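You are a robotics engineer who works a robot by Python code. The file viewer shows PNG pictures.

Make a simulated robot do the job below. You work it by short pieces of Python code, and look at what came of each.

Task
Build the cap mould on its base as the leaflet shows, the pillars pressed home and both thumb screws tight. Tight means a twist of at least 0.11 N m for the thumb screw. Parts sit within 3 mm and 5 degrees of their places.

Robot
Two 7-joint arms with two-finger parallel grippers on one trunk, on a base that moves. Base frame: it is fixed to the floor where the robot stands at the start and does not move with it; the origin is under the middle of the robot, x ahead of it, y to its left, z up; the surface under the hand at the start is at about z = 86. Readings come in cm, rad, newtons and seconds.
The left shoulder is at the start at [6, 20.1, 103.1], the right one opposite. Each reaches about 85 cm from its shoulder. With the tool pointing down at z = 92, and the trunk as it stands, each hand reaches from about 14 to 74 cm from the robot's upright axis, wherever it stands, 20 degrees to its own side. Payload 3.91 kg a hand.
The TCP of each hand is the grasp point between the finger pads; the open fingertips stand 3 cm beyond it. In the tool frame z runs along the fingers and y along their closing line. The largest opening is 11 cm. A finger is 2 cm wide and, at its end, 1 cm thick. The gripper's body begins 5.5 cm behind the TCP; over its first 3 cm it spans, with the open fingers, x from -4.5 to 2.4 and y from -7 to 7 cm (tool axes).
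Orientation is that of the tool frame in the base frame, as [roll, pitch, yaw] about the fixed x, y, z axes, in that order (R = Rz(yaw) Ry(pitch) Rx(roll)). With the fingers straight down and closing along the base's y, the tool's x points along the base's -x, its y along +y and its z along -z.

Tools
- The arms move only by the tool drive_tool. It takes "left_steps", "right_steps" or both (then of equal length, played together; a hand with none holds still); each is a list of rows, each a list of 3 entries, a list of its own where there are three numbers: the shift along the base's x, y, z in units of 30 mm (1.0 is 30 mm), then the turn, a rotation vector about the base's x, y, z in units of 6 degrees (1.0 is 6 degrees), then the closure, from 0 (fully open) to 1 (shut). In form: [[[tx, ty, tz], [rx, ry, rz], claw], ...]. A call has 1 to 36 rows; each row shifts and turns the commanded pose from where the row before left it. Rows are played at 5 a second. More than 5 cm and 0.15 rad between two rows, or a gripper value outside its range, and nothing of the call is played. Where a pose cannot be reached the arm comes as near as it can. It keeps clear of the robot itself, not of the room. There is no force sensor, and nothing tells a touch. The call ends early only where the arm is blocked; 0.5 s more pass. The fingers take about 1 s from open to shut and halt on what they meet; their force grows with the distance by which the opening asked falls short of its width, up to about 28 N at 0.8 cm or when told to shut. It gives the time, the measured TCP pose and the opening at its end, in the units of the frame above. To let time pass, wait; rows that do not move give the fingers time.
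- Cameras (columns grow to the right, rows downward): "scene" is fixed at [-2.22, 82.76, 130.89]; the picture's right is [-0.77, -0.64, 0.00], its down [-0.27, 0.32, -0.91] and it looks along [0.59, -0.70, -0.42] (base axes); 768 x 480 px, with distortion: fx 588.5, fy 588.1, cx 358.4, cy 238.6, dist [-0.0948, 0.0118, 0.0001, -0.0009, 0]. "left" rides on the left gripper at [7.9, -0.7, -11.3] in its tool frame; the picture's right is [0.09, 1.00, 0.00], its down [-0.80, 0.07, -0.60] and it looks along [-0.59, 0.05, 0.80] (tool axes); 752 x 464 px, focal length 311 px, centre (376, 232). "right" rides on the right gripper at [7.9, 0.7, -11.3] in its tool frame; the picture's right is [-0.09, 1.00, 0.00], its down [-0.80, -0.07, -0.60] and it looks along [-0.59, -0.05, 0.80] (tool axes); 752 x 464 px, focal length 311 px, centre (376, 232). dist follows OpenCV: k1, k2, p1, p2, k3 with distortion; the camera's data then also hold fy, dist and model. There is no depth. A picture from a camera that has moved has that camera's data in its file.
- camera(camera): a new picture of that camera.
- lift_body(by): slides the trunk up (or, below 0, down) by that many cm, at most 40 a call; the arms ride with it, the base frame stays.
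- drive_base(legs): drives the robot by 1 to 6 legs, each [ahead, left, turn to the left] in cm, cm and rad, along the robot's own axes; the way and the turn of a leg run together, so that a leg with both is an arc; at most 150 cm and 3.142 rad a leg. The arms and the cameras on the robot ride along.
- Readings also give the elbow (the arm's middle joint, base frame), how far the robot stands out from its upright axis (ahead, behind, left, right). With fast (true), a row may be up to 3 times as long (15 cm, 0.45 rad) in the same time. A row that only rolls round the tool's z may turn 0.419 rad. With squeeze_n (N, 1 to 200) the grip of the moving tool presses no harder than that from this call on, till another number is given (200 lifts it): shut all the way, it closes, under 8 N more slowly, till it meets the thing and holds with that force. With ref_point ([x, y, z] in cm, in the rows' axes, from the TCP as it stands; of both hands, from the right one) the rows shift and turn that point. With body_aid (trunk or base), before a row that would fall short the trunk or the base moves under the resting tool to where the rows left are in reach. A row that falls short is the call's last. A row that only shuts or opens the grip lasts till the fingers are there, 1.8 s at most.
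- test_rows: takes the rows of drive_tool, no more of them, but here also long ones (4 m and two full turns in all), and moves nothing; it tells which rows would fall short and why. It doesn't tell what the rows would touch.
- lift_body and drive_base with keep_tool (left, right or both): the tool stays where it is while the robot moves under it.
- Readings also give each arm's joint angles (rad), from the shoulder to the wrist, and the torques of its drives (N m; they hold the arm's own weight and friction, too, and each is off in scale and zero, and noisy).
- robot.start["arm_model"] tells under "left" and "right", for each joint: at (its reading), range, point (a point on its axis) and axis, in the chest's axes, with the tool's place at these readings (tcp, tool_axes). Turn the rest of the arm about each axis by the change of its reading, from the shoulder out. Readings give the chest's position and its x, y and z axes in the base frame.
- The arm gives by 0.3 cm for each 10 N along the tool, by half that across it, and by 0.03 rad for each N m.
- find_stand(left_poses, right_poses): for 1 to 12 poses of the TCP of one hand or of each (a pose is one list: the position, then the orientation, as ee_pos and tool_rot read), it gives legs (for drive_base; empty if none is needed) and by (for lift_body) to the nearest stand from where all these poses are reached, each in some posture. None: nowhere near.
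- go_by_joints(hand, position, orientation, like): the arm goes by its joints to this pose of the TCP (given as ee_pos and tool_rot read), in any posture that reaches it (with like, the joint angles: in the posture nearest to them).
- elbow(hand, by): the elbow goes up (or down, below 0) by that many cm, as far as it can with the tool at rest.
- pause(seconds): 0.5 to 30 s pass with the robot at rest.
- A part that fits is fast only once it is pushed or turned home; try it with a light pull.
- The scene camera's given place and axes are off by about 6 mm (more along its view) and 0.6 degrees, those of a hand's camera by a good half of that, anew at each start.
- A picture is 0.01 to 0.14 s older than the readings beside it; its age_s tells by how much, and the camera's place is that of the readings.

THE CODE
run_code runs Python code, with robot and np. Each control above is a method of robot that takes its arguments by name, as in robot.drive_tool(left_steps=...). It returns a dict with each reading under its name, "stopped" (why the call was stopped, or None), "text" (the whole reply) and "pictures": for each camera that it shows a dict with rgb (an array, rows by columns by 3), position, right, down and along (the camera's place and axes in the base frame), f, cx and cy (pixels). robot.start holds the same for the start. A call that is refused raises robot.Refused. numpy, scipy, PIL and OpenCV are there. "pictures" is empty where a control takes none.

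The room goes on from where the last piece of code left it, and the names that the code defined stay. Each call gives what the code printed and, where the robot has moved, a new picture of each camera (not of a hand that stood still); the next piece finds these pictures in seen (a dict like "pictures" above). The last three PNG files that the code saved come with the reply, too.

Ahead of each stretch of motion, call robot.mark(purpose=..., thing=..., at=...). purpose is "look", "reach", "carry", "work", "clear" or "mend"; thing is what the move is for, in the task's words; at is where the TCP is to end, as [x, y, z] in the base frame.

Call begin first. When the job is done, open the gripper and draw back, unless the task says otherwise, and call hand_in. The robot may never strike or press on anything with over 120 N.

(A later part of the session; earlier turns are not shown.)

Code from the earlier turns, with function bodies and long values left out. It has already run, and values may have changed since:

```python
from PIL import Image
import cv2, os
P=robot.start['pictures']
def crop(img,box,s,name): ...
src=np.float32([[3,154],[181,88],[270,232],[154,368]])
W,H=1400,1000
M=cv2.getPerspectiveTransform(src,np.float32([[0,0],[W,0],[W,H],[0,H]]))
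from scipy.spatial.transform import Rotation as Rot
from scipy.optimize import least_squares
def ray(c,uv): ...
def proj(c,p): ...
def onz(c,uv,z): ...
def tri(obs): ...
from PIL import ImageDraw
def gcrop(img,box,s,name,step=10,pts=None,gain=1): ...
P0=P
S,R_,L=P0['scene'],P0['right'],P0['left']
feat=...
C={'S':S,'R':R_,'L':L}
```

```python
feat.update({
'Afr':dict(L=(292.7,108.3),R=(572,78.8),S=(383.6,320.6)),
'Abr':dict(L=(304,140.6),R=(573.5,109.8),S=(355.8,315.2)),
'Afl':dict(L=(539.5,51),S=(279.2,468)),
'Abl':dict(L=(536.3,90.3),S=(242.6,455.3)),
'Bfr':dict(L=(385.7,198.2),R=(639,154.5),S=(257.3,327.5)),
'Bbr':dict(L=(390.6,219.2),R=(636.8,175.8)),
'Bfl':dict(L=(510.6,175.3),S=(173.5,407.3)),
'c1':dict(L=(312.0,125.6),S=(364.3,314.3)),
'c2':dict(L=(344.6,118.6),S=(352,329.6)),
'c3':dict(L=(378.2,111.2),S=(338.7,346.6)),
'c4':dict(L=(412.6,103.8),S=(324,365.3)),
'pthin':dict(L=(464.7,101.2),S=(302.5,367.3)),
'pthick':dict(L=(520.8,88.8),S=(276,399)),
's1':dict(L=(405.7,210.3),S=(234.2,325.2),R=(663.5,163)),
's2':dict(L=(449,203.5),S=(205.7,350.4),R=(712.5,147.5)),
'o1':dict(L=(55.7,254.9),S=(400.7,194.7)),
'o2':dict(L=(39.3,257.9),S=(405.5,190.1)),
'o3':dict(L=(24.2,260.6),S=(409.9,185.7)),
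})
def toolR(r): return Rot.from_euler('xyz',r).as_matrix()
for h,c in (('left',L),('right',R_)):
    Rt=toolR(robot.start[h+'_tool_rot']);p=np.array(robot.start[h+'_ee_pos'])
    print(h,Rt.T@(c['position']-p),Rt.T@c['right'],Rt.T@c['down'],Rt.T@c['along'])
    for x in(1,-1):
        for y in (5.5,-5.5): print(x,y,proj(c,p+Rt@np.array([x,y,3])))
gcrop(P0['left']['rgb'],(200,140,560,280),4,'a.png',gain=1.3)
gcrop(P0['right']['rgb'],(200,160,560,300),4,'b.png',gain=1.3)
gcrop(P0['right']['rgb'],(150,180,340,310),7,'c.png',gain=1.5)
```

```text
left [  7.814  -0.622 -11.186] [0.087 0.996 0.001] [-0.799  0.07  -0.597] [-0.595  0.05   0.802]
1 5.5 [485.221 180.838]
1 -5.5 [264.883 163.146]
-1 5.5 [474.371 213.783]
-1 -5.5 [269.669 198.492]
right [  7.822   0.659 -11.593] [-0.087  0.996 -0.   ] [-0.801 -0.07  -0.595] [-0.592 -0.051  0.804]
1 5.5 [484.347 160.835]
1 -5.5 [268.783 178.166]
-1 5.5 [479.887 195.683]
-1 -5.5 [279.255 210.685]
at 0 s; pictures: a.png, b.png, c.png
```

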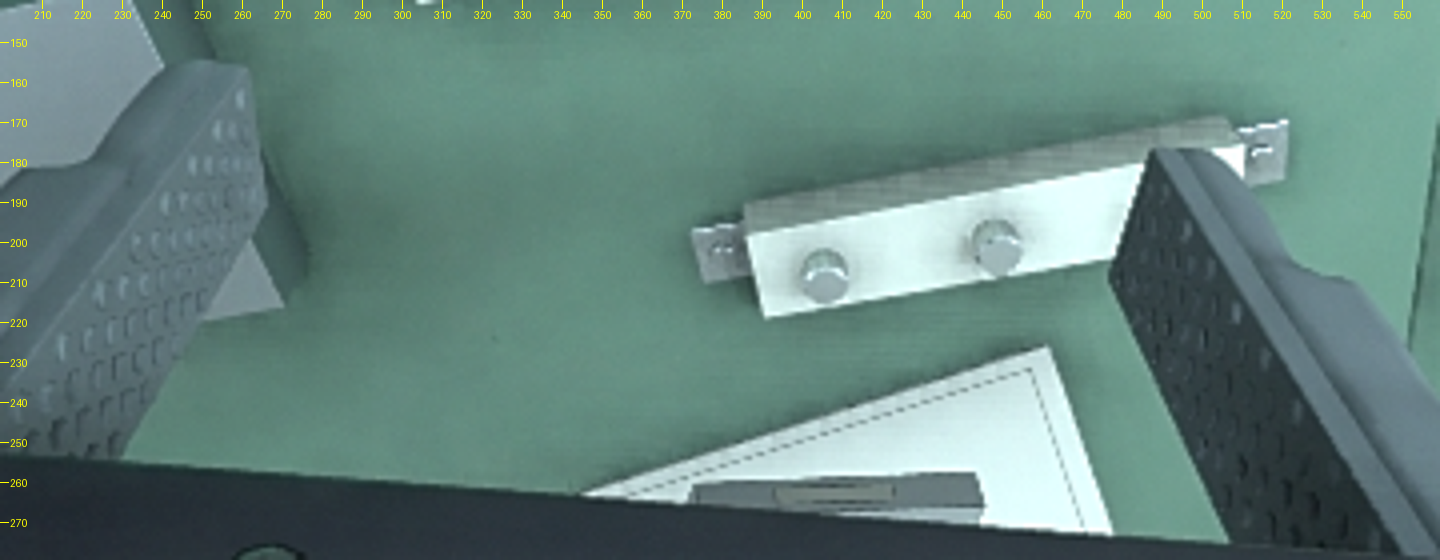

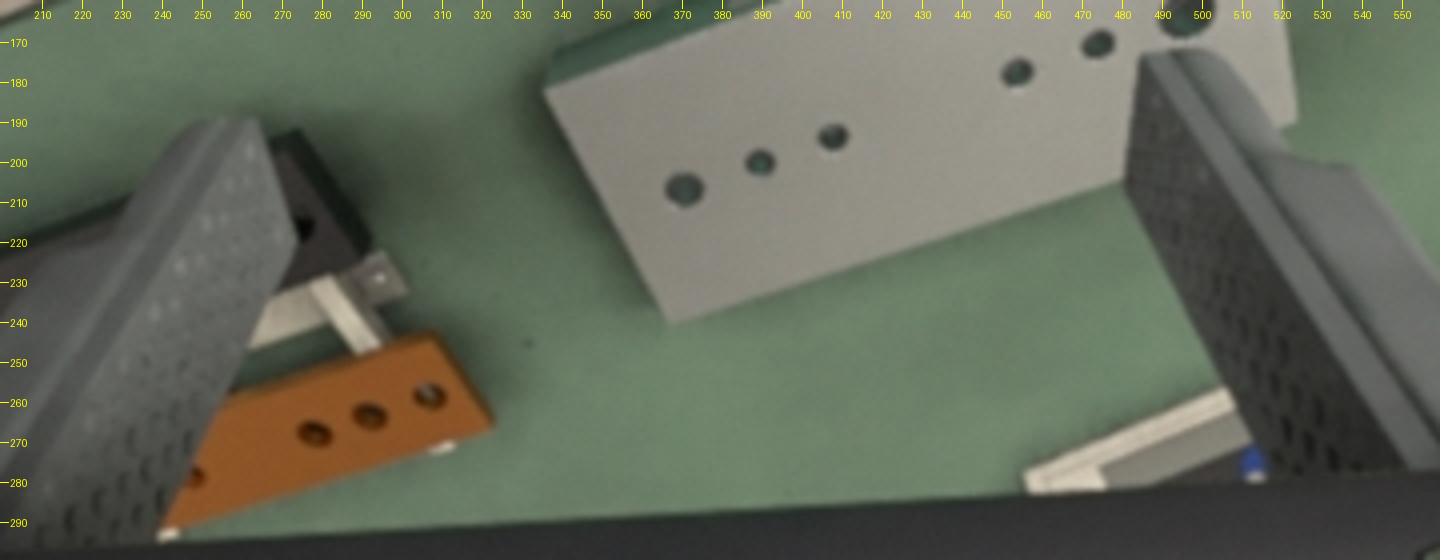

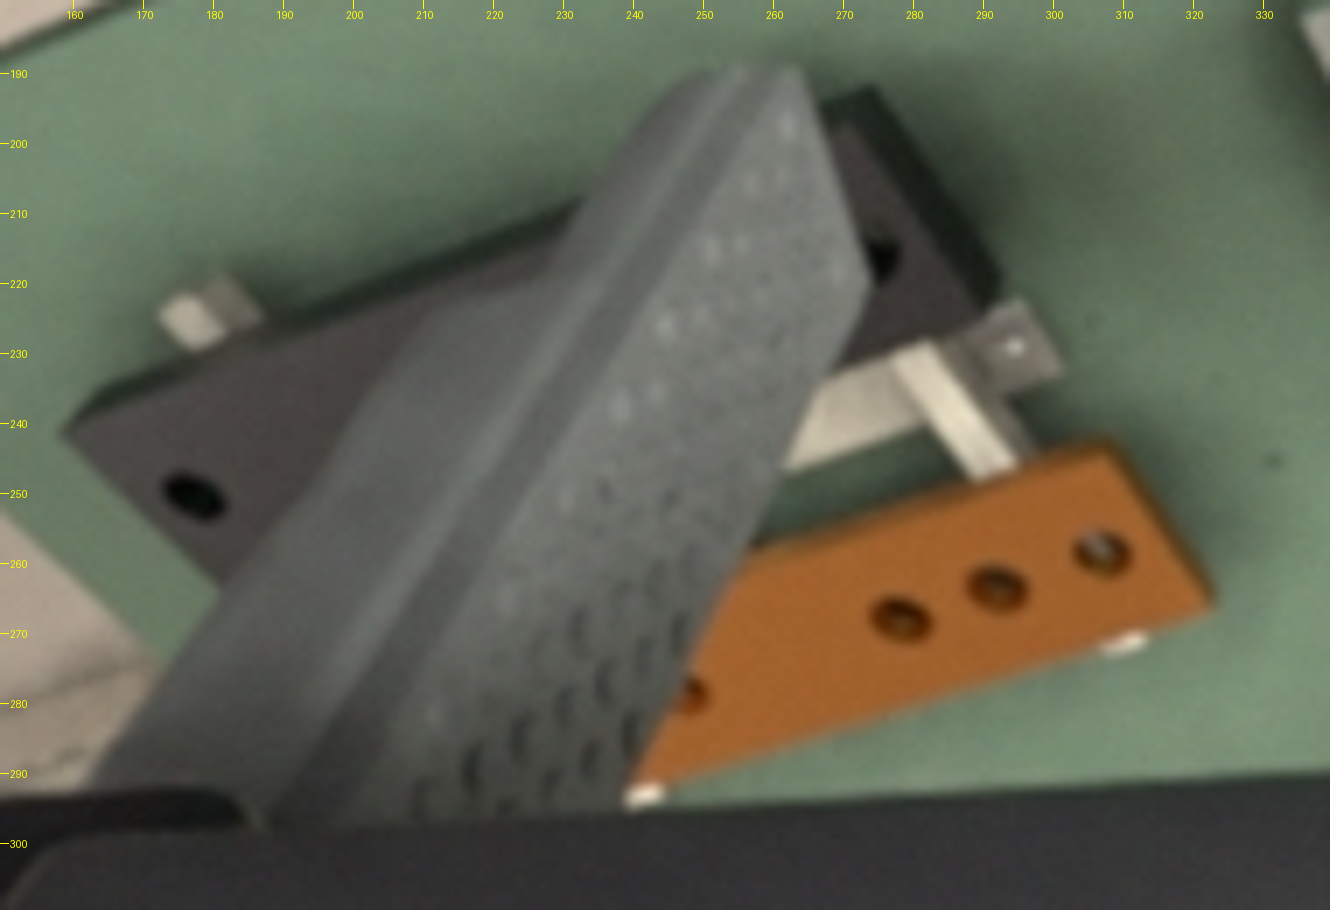

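```python
feat['o1']['R']=(306.8,258.6);feat['o2']['R']=(291.9,263.6);feat['o3']['R']=(278.2,268.0)
feat['k2']=dict(R=(177.3,250.5),S=(474.3,170.5))
feat['oc1']=dict(R=(307.2,243.6),S=(411.8,199.3),L=(51.3,238.7))
feat['oc2']=dict(R=(323.2,265.8),S=(384.7,195.6),L=(78,265.5))
feat['kc1']=dict(R=(158,241.3),S=(488,170.3))
feat['leaf1']=dict(R=(701.3,172.8),L=(461.5,226),S=(153.8,368.3))
def adj(c,d):
    A=np.stack([c['right'],c['down'],c['along']],1)
    U,_,Vt=np.linalg.svd(A);A=U@Vt
    B=A@Rot.from_rotvec(d[3:6]).as_matrix()
    o={k:v for k,v in c.items()}
    o.update(position=c['position']+A@d[:3],right=B[:,0],down=B[:,1],along=B[:,2]);return o
names=list(feat)
x0=np.concatenate([np.zeros(18)]+[tri([(C[a],np.array(b)) for a,b in feat[k].items()])[0] for k in names])
tipobs={'L':{(1,1):(488.3,176.8),(-1,1):(476.5,208.5),(1,-1):(261.5,156.5),(-1,-1):(266,190)},
        'R':{(1,1):(484.7,172.7),(-1,1):(480.5,206.5),(1,-1):(263.3,189),(-1,-1):(273.5,220)}}
def toolfromcam(c,h):
    s=-1 if h=='left' else 1
    Rt=toolR(robot.start[h+'_tool_rot']); return c['position']-Rt@np.array([7.85,.68*s,-11.3]),Rt
def res(x):
    cs={'S':adj(S,x[:6]),'L':adj(L,x[6:12]),'R':adj(R_,x[12:18])}
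    r=[x[:3]/[.4,.4,.6],x[3:6]/.007,x[6:9]/.25,x[9:12]/.005,x[12:15]/.25,x[15:18]/.005]
    for i,k in enumerate(names):
        for a,b in feat[k].items(): r.append((proj(cs[a],x[18+3*i:21+3*i])-b)/.4)
    for a,h in (('L','left'),('R','right')):
        p,Rt=toolfromcam(C[a],h)
        for (sx,sy),uv in tipobs[a].items(): r.append((proj(cs[a],p+Rt@np.array([sx*x[-3],sy*x[-2],x[-1]]))-uv)/1.)
    r.append((x[-3:]-[1,5.5,3])/[.1,.15,.15])
    return np.concatenate(r)
so=least_squares(res,np.r_[x0,1,5.5,3])
x=so.x;print(so.cost,len(so.fun),x[:18].reshape(3,6),x[-3:])
PT={k:x[18+3*i:21+3*i] for i,k in enumerate(names)}
for k in names:print(k,PT[k])
S1,L1,R1=adj(S,x[:6]),adj(L,x[6:12]),adj(R_,x[12:18])
print('ring',onz(S1,(265,208),87),'bush',onz(S1,(173.3,383.3),89.3))
print('o far',onz(S1,(428,169),PT['o1'][2]),'k near',onz(S1,(453,197.6),PT['k2'][2]),onz(S1,(464.4,183.3),PT['k2'][2]))
print('table edge',onz(R1,(105,208),85.9),onz(R1,(575,2),85.9),onz(S1,(524,180),85.9))
print('leaf',onz(S1,(270,233),86),onz(S1,(25,347),86))
```

```text
23.948633642098144 213 [[-0.494  0.006  1.172  0.002 -0.001 -0.006]
 [ 0.098  0.198  0.075 -0.006 -0.    -0.007]
 [ 0.116 -0.282 -0.127  0.004  0.    -0.004]] [0.963 5.641 2.966]
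h1 [49.148 20.693 89.524]
h2 [50.123 17.629 89.502]
h3 [51.057 14.734 89.477]
h4 [53.249  7.835 89.423]
h5 [54.169  4.965 89.419]
h6 [55.157  1.884 89.393]
cFL [42.469 21.976 89.548]
cFR [50.403 -3.02  89.294]
cBR [61.835  0.65  89.412]
cBL [53.931 25.489 89.528]
cFLb [42.498 21.924 86.018]
Afr [39.096 29.281 88.028]
Abr [42.954 30.501 87.984]
Afl [30.631 55.994 88.073]
Abl [34.453 57.222 88.089]
Bfr [50.13  41.657 88.369]
Bbr [53.663 42.784 88.294]
Bfl [44.96  57.873 88.469]
c1 [40.339 31.846 89.764]
c2 [39.168 35.63  89.793]
c3 [37.982 39.413 89.79 ]
c4 [36.828 43.181 89.753]
pthin [35.279 47.993 92.976]
pthick [33.613 53.229 92.996]
s1 [51.072 44.542 89.709]
s2 [49.29  50.272 89.747]
o1 [ 66.208 -11.089  88.036]
o2 [ 67.198 -14.172  88.016]
o3 [ 68.089 -17.04   88.023]
k2 [ 61.76  -33.509  88.825]
oc1 [ 62.835 -10.237  87.931]
oc2 [68.199 -8.37  88.144]
kc1 [ 59.537 -35.998  88.746]
leaf1 [55.013 54.249 86.528]
ring [83.817 10.651 87.   ] bush [47.471 56.084 89.3  ]
o far [ 71.755 -29.371  88.036] k near [ 55.982 -14.973  88.825] [ 58.818 -24.168  88.825]
table edge [ 53.732 -44.247  85.9  ] [31.064 28.404 85.9  ] [ 53.625 -43.247  85.9  ]
leaf [75.539 16.816 86.   ] [72.501 63.013 86.   ]
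at 0 s; pictures: none, as the robot has not moved
```

```python
th=np.radians(17.72);U=np.array([np.cos(th),np.sin(th),0]);V=np.array([-np.sin(th),np.cos(th),0]);Z=np.array([0,0,1.])
def uvz(p): p=np.array(p);return np.array([p@U,p@V,p[2]])
def W(u,v,z): return u*U+v*V+z*Z
for n,uv in dict(leg=(460,460),basecorner=(583,430)).items(): print(n,onz(S1,uv,0),uvz(onz(S1,uv,0)))
for k in PT: print(k,uvz(PT[k]))
gcrop(P0['scene']['rgb'],(400,0,768,480),2.5,'a.png',step=20,gain=1.8)
def rpy(a): return [np.pi,0,np.pi+a]
aL=th-np.pi/2; aR=th+np.pi/2
lp=[list(W(48.2,40.5,94))+rpy(aL),list(W(62.2,39,91.5))+rpy(aL),list(W(53.1,-15,94))+rpy(aL),list(W(53.1,-15,105))+rpy(aL)]
rp=[list(W(83.1,-15.3,89.2))+rpy(aR),list(W(83.1,-15.3,97))+rpy(aR),list(W(59.6,-40.2,90))+rpy(aR),list(W(48.7,-40.9,90))+rpy(aR),list(W(53.1,-5.1,96))+rpy(aR)]
print(robot.find_stand(left_poses=lp,right_poses=rp)['text'])
for h in ('left','right'):
    r=robot.camera(camera=h);print(r['text']);print(r['pictures'][h]['position'],r['pictures'][h]['along'])
```

```text
leg [ 58.411 -35.397   0.   ] [ 44.866 -51.496   0.   ]
basecorner [ 34.688 -71.072   0.   ] [ 11.411 -78.258   0.   ]
h1 [53.114  4.752 89.524]
h2 [53.11   1.537 89.502]
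h3 [53.119 -1.505 89.477]
h4 [53.108 -8.744 89.423]
h5 [ 53.11  -11.758  89.419]
h6 [ 53.114 -14.993  89.393]
cFL [47.142  8.007 89.548]
cFR [ 47.092 -18.218  89.294]
cBR [ 59.099 -18.201  89.412]
cBL [59.13   7.865 89.528]
cFLb [47.155  7.949 86.018]
Afr [46.153 15.992 88.028]
Abr [50.199 15.981 87.984]
Afl [46.22  44.014 88.073]
Abl [50.235 44.021 88.089]
Bfr [60.43  24.423 88.369]
Bbr [64.139 24.421 88.294]
Bfl [60.442 41.442 88.469]
c1 [48.118 18.058 89.764]
c2 [48.155 22.018 89.793]
c3 [48.176 25.982 89.79 ]
c4 [48.224 29.923 89.753]
pthin [48.213 34.978 92.976]
pthick [48.219 40.473 92.996]
s1 [62.205 26.884 89.709]
s2 [62.253 32.885 89.747]
o1 [ 59.691 -30.714  88.036]
o2 [ 59.696 -33.952  88.016]
o3 [ 59.672 -36.955  88.023]
k2 [ 48.631 -50.717  88.825]
oc1 [ 56.738 -28.876  87.931]
oc2 [ 62.416 -28.73   88.144]
kc1 [ 45.756 -52.411  88.746]
leaf1 [68.914 34.931 86.528]
legs: [[37.5, 0.0, 0.0], [0.0, 0.0, 0.262]]
by: -10.0
taken
[ 27.63  38.33 126.29] [ 0.592  0.05  -0.804]
taken
[ 29.63   4.88 131.78] [ 0.592 -0.052 -0.804]
at 0 s; pictures: scene, a.png
```

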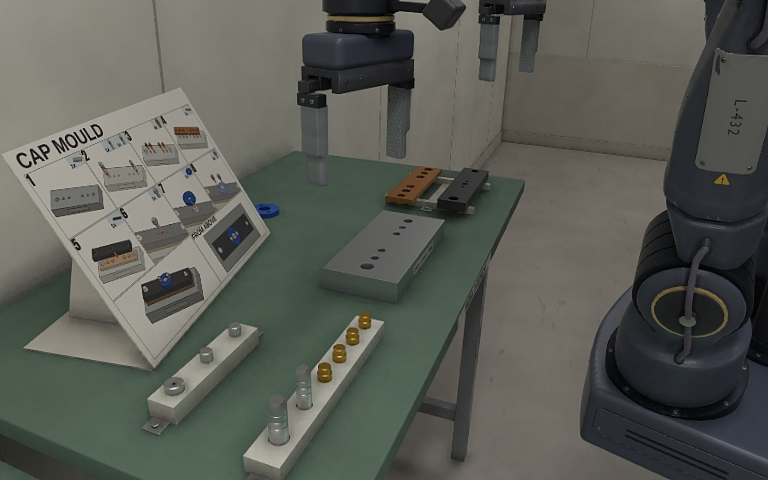

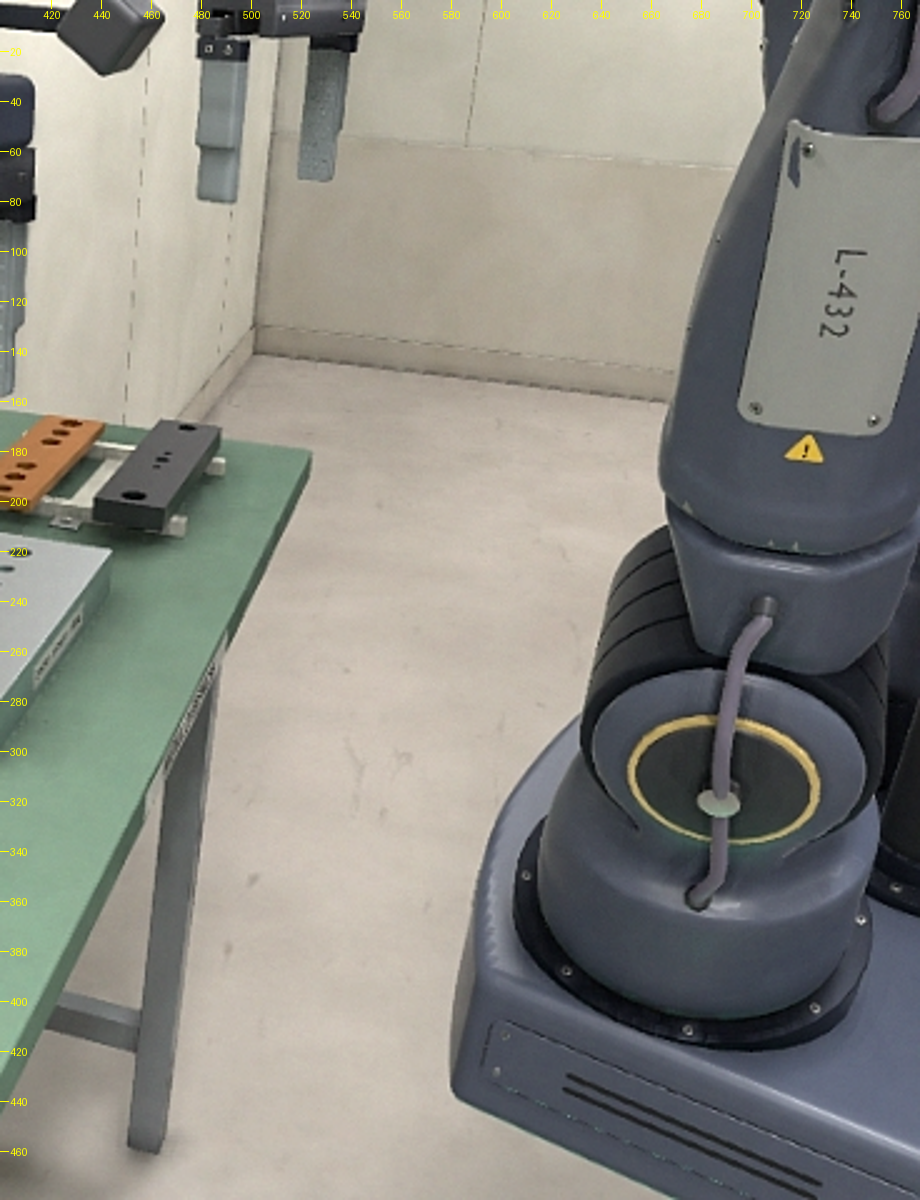

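```python
print(proj(S1,[5.99,14.7,88.0]),proj(S1,[6,20.1,103.1]))
for uv in [(595,385),(590,360),(600,325),(628,288),(582,432)]:
    print(uv,[onz(S1,uv,z) for z in (78,84,88)])
AM=robot.start['arm_model']
def fk(h,q):
    m=AM[h];T=np.eye(4)
    for i in range(7):
        a=np.array(m['axis'][i]);a=a/np.linalg.norm(a);p=np.array(m['point'][i])
        Rm=Rot.from_rotvec(a*(q[i]-m['at'][i])).as_matrix();Ti=np.eye(4);Ti[:3,:3]=Rm;Ti[:3,3]=p-Rm@p;T=T@Ti
    return T[:3,:3]@m['tcp']+T[:3,3],T[:3,:3]@np.array(m['tool_axes']).T
def ik(h,p,Rm,q0):
    rg=np.array(AM[h]['range'])
    def f(q):
        a,B=fk(h,q);return np.r_[a-p,30*Rot.from_matrix(B@Rm.T).as_rotvec(),0.05*(q-q0)]
    s=least_squares(f,np.clip(q0,rg[:,0]+.01,rg[:,1]-.01),bounds=(rg[:,0],rg[:,1]));return s.x,np.linalg.norm(s.fun[:6])
u0,v0=16.3,-2.5
for h,lst in (('left',[(48.2,40.5,94,-90),(62.2,39,91.5,-90),(53.1,-15,94,-90),(53.1,-15,94,90),(53.1,-5,97,0)]),('right',[(83.1,-15.3,89,0),(83.1,-15.3,89,90),(59.6,-40,90,90),(59.6,-40,90,-90),(53.1,-5,95,90),(53.1,-5,95,-90)])):
    for u,v,z,a in lst:
        q,e=ik(h,np.array([u-u0,v-v0,z-103.1]),toolR(rpy(np.radians(a))),np.array(AM[h]['at']))
        print(h,u,v,z,a,q,round(e,3))
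```

```text
[672.904 365.831] [693.516 271.022]
(595, 385) [array([15.38 , 10.707, 78.   ]), array([13.487, 18.901, 84.   ]), array([12.224, 24.364, 88.   ])]
(590, 360) [array([18.155,  5.327, 78.   ]), array([15.943, 14.137, 84.   ]), array([14.469, 20.011, 88.   ])]
(600, 325) [array([20.438, -5.296, 78.   ]), array([17.965,  4.731, 84.   ]), array([16.316, 11.415, 88.   ])]
(628, 288) [array([ 20.802, -21.269,  78.   ]), array([18.287, -9.413, 84.   ]), array([16.611, -1.509, 88.   ])]
(582, 432) [array([13.207, 21.086, 78.   ]), array([11.562, 28.091, 84.   ]), array([10.466, 32.762, 88.   ])]
left 48.2 40.5 94 -90 [ 0.538  0.123 -0.064  1.951 -0.36   0.898 -1.97 ] 0.0
left 62.2 39 91.5 -90 [ 0.568  0.495  0.229  1.559 -0.512  1.027 -1.69 ] 0.0
left 53.1 -15 94 -90 [-0.6    0.875  0.359  1.557 -0.558  1.104 -0.35 ] 0.0
left 53.1 -15 94 90 [-1.107  0.885 -0.405  1.557  0.083  1.003  2.319] 0.0
left 53.1 -5 97 0 [-0.641  0.589  0.078  1.783 -0.356  1.036  0.936] 0.0
right 83.1 -15.3 89 0 [-0.192  1.213 -0.144  0.639 -0.218  1.349  0.193] 0.0
right 83.1 -15.3 89 90 [-0.132  1.21   0.057  0.639 -0.409  1.368 -1.318] 0.0
right 59.6 -40 90 90 [ 0.315  0.436 -0.046  1.744 -0.406  0.88  -1.678] 0.0
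right 59.6 -40 90 -90 [-0.17   0.525 -0.701  1.744  0.016  0.829  1.126] 0.0
right 53.1 -5 95 90 [-0.451  0.535  0.182  1.905 -0.459  0.975 -0.642] 0.0
right 53.1 -5 95 -90 [-1.109  0.629 -0.674  1.905  0.09   0.899  2.011] 0.0
at 0 s; pictures: none, as the robot has not moved
```

```python
robot.mark(purpose='reach',thing='thick pillar',at=[37.5,52,115])
r=robot.drive_base(legs=[[16,0,0.309]])
print(r['text'])
for h in ('left','right'):
    if h in r['pictures']:
        c=r['pictures'][h];Rt=toolR(r[h+'_tool_rot']);print(h,Rt.T@(c['position']-r[h+'_ee_pos']),Rt.T@c['right'],Rt.T@c['along'])
rd1=r
```

```text
time_s: 1.8
left_ee_pos: [37.51, 50.36, 115.04]
left_tool_rot: [-3.139, -0.001, -2.83]
left_opening: 10.99
left_joint angles: [0.188, -0.03, -0.026, 1.497, -0.342, 1.597, -0.237]
left_joint torques: [-2.68, -7.33, 2.66, -5.49, 0.0, 0.08, 0.01]
left_elbow: [10.86, 33.64, 135.1]
right_ee_pos: [50.29, 17.97, 120.35]
right_tool_rot: [-3.141, -0.005, -2.829]
right_opening: 11.0
right_joint angles: [-0.925, 0.51, -0.129, 1.136, -0.18, 1.752, 0.796]
right_joint torques: [-3.81, -10.84, 1.08, -6.24, 0.05, 0.01, 0.05]
right_elbow: [36.25, -9.84, 135.42]
trunk travel left (down, up): [-47.5, 11.5]
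robot x, y, heading: [15.81, 2.34, 0.309]
stands out: [42.9, 28.7, 46.0, 29.7]
chest position: [15.96, 2.67, 103.18]
chest axes: [[0.9516, 0.3074, -0.0017], [-0.3074, 0.9516, -0.001], [0.0013, 0.0015, 1.0]]
at 2 s; pictures: scene, right, left
```

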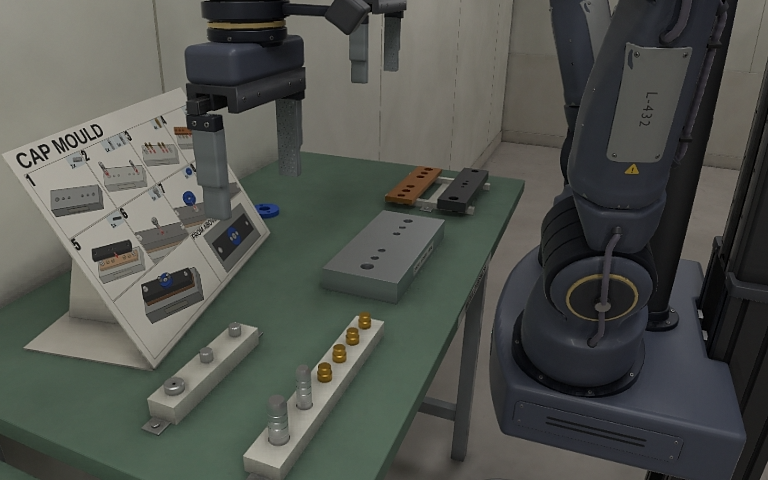

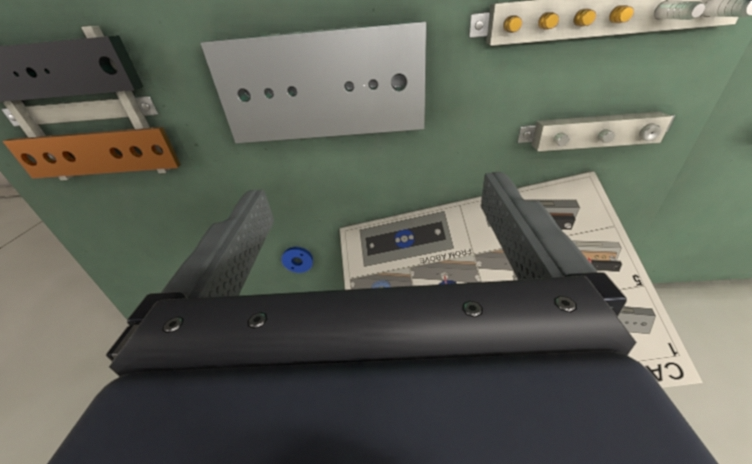

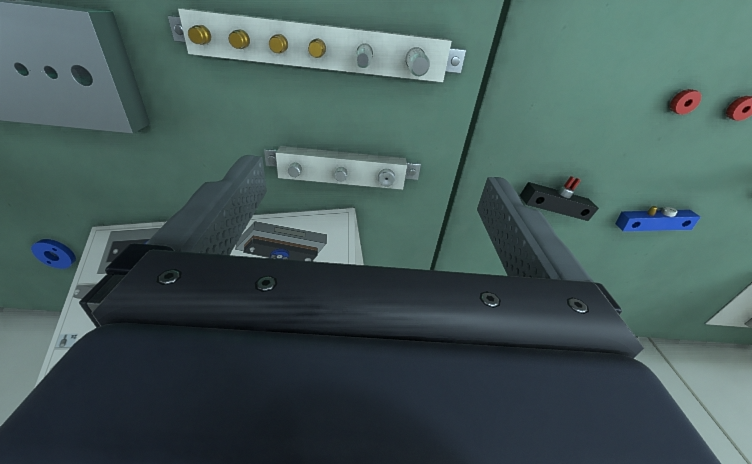

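```python
P1=dict(seen)
def cmp(r,pics):
    for h in ('left','right'):
        if h in pics:
            c=pics[h];Rt=toolR(r[h+'_tool_rot'])
            ch=np.array(r['chest axes']).T;p,B=fk(h,r[h+'_joint angles'])
            print(h,'cam in tool',Rt.T@(c['position']-r[h+'_ee_pos']),Rt.T@c['right'],Rt.T@c['along'],'fk-ee',ch@p+r['chest position']-r[h+'_ee_pos'],Rot.from_matrix(ch@B@Rt.T).as_rotvec())
cmp(rd1,P1);cmp(robot.start,P0)
gcrop(P1['right']['rgb'],(0,20,200,190),7,'a.png',gain=1.6)
gcrop(P1['right']['rgb'],(260,200,470,295),7,'b.png',gain=1.2)
gcrop(P1['left']['rgb'],(160,0,480,200),4.5,'c.png')
```

```text
left cam in tool [  7.605  -0.578 -11.341] [0.09  0.996 0.   ] [-0.591  0.053  0.805] fk-ee [ 0.023 -0.013  0.222] [0.001 0.001 0.   ]
right cam in tool [  7.966   0.658 -11.321] [-0.087  0.996  0.002] [-0.593 -0.054  0.803] fk-ee [-0.032 -0.095  0.185] [ 0.002 -0.004 -0.002]
left cam in tool [  7.814  -0.622 -11.186] [0.087 0.996 0.001] [-0.595  0.05   0.802] fk-ee [-0.11  -0.048  0.164] [ 0.    -0.005 -0.001]
right cam in tool [  7.822   0.659 -11.593] [-0.087  0.996 -0.   ] [-0.592 -0.051  0.804] fk-ee [-0.145 -0.132  0.279] [ 0.    -0.001  0.001]
at 2 s; pictures: a.png, b.png, c.png
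```

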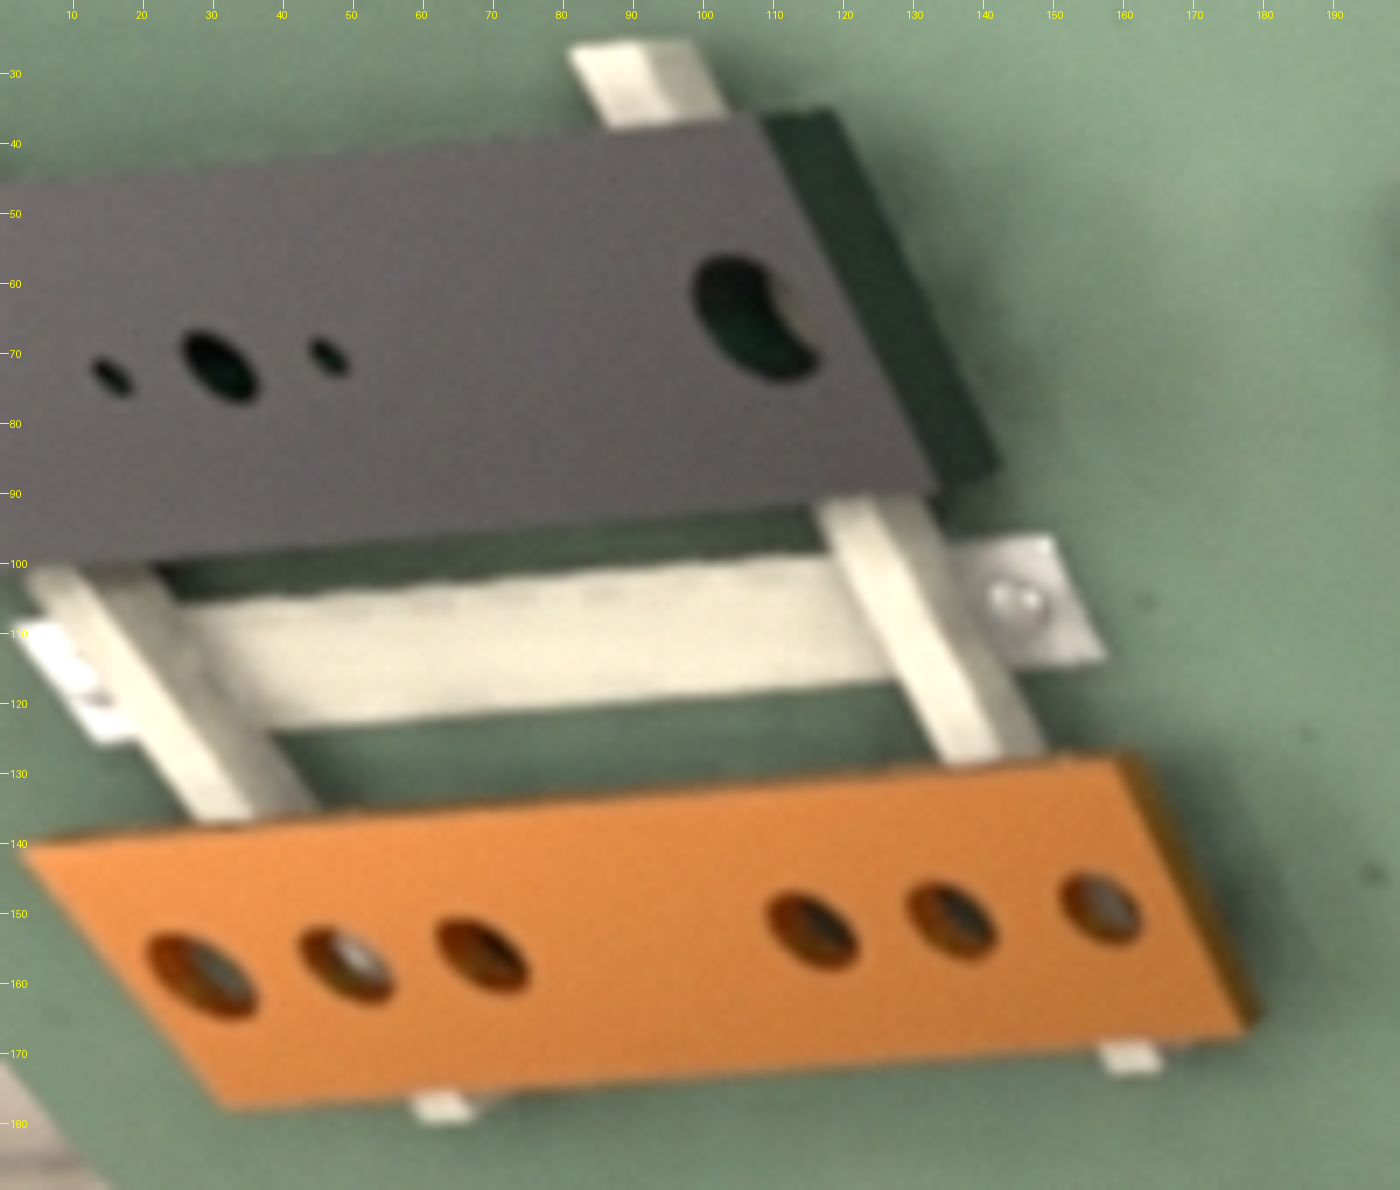

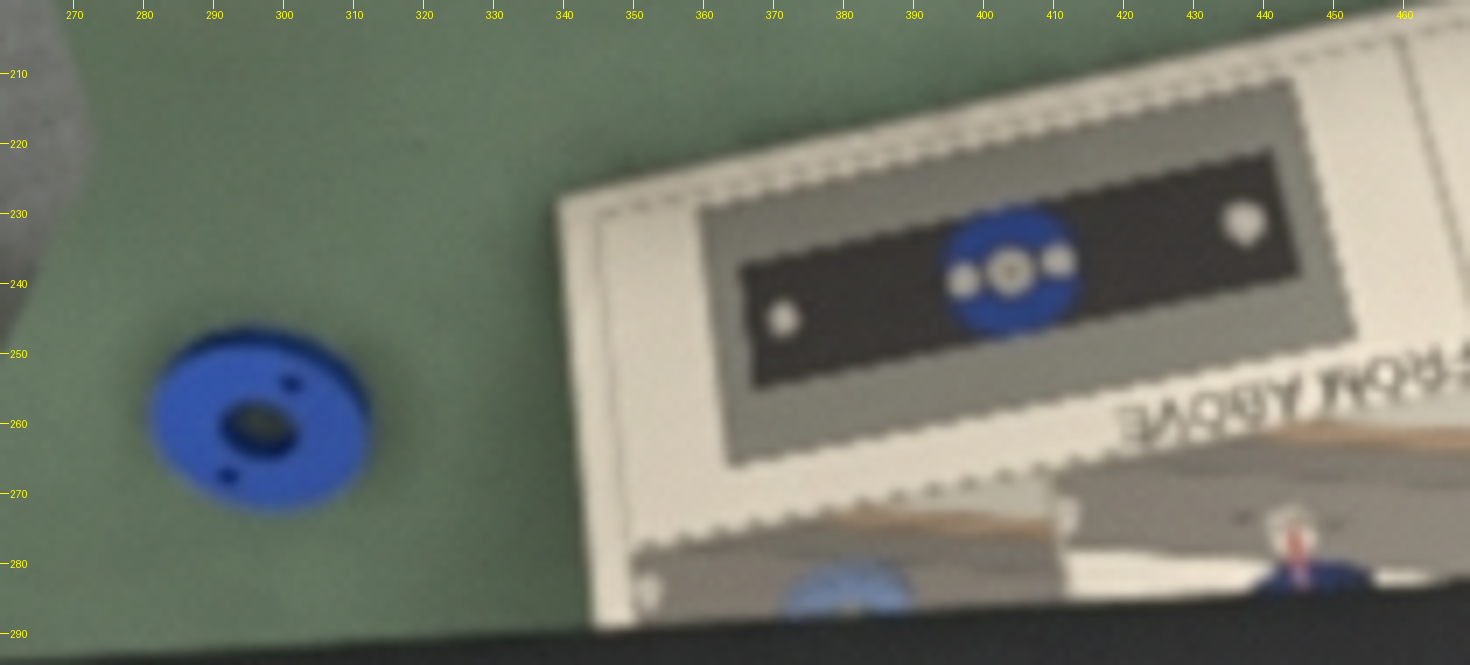

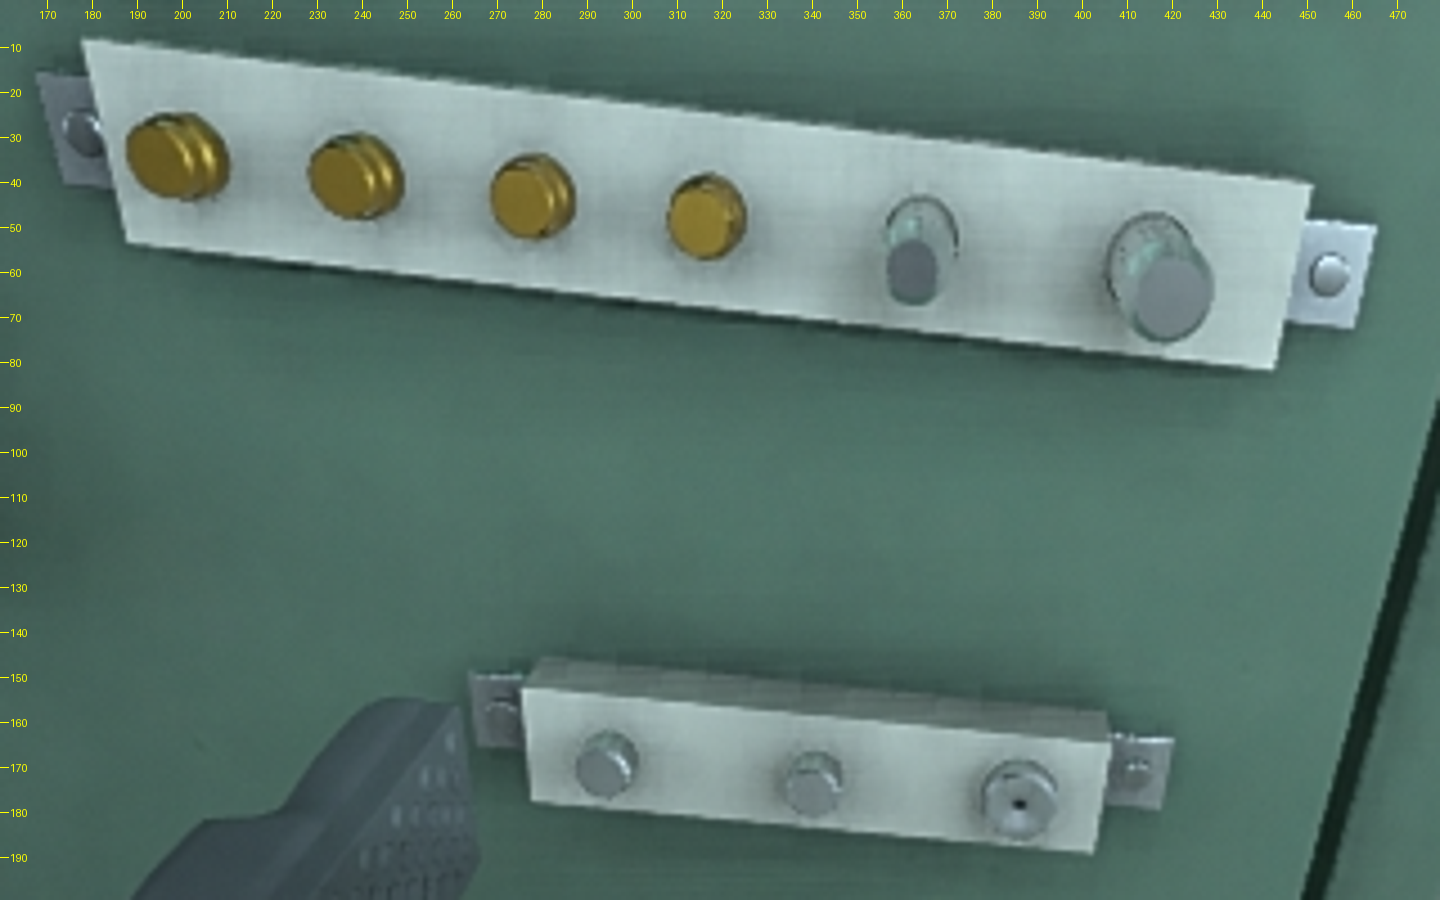

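```python
from scipy.ndimage import map_coordinates, gaussian_filter
TW=np.stack([U,V,Z],0)   # world -> table axes (u,v,z)
def camT(c):
    o=dict(c)
    for k in('position','right','down','along'):o[k]=TW@np.array(c[k])
    return adj(o,np.zeros(6))
def RT(a): return toolR(rpy(np.radians(a)))   # tool rotation in table axes
def backz(c,uv,z):
    uv=np.atleast_2d(uv)
    if 'dist' in c:
        K=np.array([[c['f'],0,c['cx']],[0,c['fy'],c['cy']],[0,0,1]])
        xy=cv2.undistortPoints(uv[:,None,:].astype(float),K,np.array(c['dist']))[:,0]
    else: xy=(uv-[c['cx'],c['cy']])/c['f']
    d=xy[:,:1]*c['right']+xy[:,1:]*c['down']+c['along']
    return c['position']+d*((z-c['position'][2])/d[:,2])[:,None]
def edges(img,pts,nrm,sr=3,pol=0,thr=3,w=None):
    t=np.arange(-sr-1,sr+1.01,.25)
    X=pts[:,None,:]+t[None,:,None]*nrm[:,None,:]
    H_,W_=img.shape[:2]
    ok=(X[:,:,0].min(1)>0)&(X[:,:,0].max(1)<W_-1)&(X[:,:,1].min(1)>0)&(X[:,:,1].max(1)<H_-1)
    prof=np.stack([map_coordinates(img[:,:,k].astype(float),[X[:,:,1],X[:,:,0]],order=1,mode='nearest') for k in range(3)],-1)
    prof=gaussian_filter(prof,(0,2,0),mode='nearest')
    g=np.gradient(prof,.25,axis=1)
    if w is not None: m=g@np.array(w)
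    else: m=np.sqrt((g**2).mean(-1)) if pol==0 else pol*g.mean(-1)
    m[:,:4]=m[:,-4:]=-1e9
    i=m.argmax(1);k=np.arange(len(i));ok&=(i>4)&(i<len(t)-5)&(m[k,i]>thr)
    i=np.clip(i,5,len(t)-6)
    a,b,cc=m[k,i-1],m[k,i],m[k,i+1];den=a-2*b+cc;d=np.where(den<-1e-9,.5*(a-cc)/np.minimum(den,-1e-9),0)
    return (pts+(t[i]+d*.25)[:,None]*nrm)[ok]
def circ(cen,r,a): return np.array(cen)+r*np.stack([np.cos(a),np.sin(a),0*a],1)
def fitcircle(c,cen,r,sr=3,pol=0,arc=(0,360),fixr=False,w=None,it=2,thr=3):
    cen=np.array(cen,float)
    arcs=arc if isinstance(arc,list) else [arc]
    for k in range(it):
        a=np.radians(np.concatenate([np.arange(p,q,6) for p,q in arcs]));p=proj(c,circ(cen,r,a));tg=proj(c,circ(cen,r,a+.01))-p
        n=np.stack([tg[:,1],-tg[:,0]],1);n/=np.linalg.norm(n,axis=1)[:,None]
        n*=np.sign(((p-proj(c,cen))*n).sum(1))[:,None]
        e=edges(c['rgb'],p,n,sr if k==0 else min(sr,1.5),pol,thr,w)
        if len(e)<8:return None
        q=backz(c,e,cen[2])[:,:2];sc=np.linalg.norm(cen-c['position'])/c['f']
        s=least_squares(lambda x:(np.linalg.norm(q-x[:2],axis=1)-(r if fixr else x[2]))/sc,[cen[0],cen[1],r],loss='cauchy',f_scale=.3)
        cen[:2]=s.x[:2];r=r if fixr else s.x[2]
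    return dict(cen=cen,r=r,uv=proj(c,cen),e=e,rms=np.median(abs(s.fun)),n=len(e))
def fitline(c,p0,p1,sr=3,pol=0,w=None,n=60,mask=None,thr=3):
    s=np.linspace(0,1,n)[:,None];P3=np.array(p0)*(1-s)+np.array(p1)*s
    P3=P3[(P3-c['position'])@c['along']>2]
    p=proj(c,P3);d=p[-1]-p[0];d/=np.linalg.norm(d);nr=np.tile([d[1],-d[0]],(len(p),1))
    if mask is not None:
        k=np.array([0<=a<mask.shape[1] and 0<=b<mask.shape[0] and not mask[int(b),int(a)] for a,b in p]);p=p[k];nr=nr[k]
    if len(p)<6:return None
    e=edges(c['rgb'],p,nr,sr,pol,thr,w)
    if len(e)<6:return None
    m=e.mean(0);a=(e-m)@d;b=(e-m)@nr[0]
    best=None;rng=np.random.default_rng(0)
    for _ in range(60):
        i,j=rng.choice(len(e),2,replace=False)
        if abs(a[i]-a[j])<5:continue
        sl=(b[i]-b[j])/(a[i]-a[j]);rr=b-b[i]-sl*(a-a[i]);sc=(abs(rr)<.5).sum()
        if best is None or sc>best[0]:best=(sc,abs(rr)<.6)
    if best is None or best[0]<6:return None
    k=best[1];co=np.polyfit(a[k],b[k],1)
    ends=[m+x*d+np.polyval(co,x)*nr[0] for x in np.percentile(a[k],[10,90])]
    return dict(ends=np.array(ends),e=e[k],n=k.sum(),rms=np.std(b[k]-np.polyval(co,a[k])))
PIC={}
def addpic(name,h,c,r=None):
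    d=dict(h=h,c=camT(c),obs={})
    if r is not None: d['ee']=(TW@np.array(r[h+'_ee_pos']),TW@toolR(r[h+'_tool_rot']));d['open']=r[h+'_opening']
    PIC[name]=d;return d
addpic('S0','scene',P0['scene']);addpic('L0','left',P0['left'],robot.start);addpic('R0','right',P0['right'],robot.start)
addpic('L1','left',P1['left'],rd1);addpic('R1','right',P1['right'],rd1)
mo={'scene':x[:6],'left':x[6:12],'right':x[12:18]}
for n,d in PIC.items(): d['cc']=adj(d['c'],mo[d['h']])
for n in('L1','R1'):
    c=PIC[n]['cc'];im=Image.fromarray(c['rgb']).resize((1504,928),Image.BICUBIC);dr=ImageDraw.Draw(im)
    for k in PT:
        a,b=(proj(c,uvz(PT[k]))+.5)*2;dr.ellipse([a-2,b-2,a+2,b+2],fill='red')
    im.save(n+'.png')
```

```text
at 2 s; pictures: L1.png, R1.png
```

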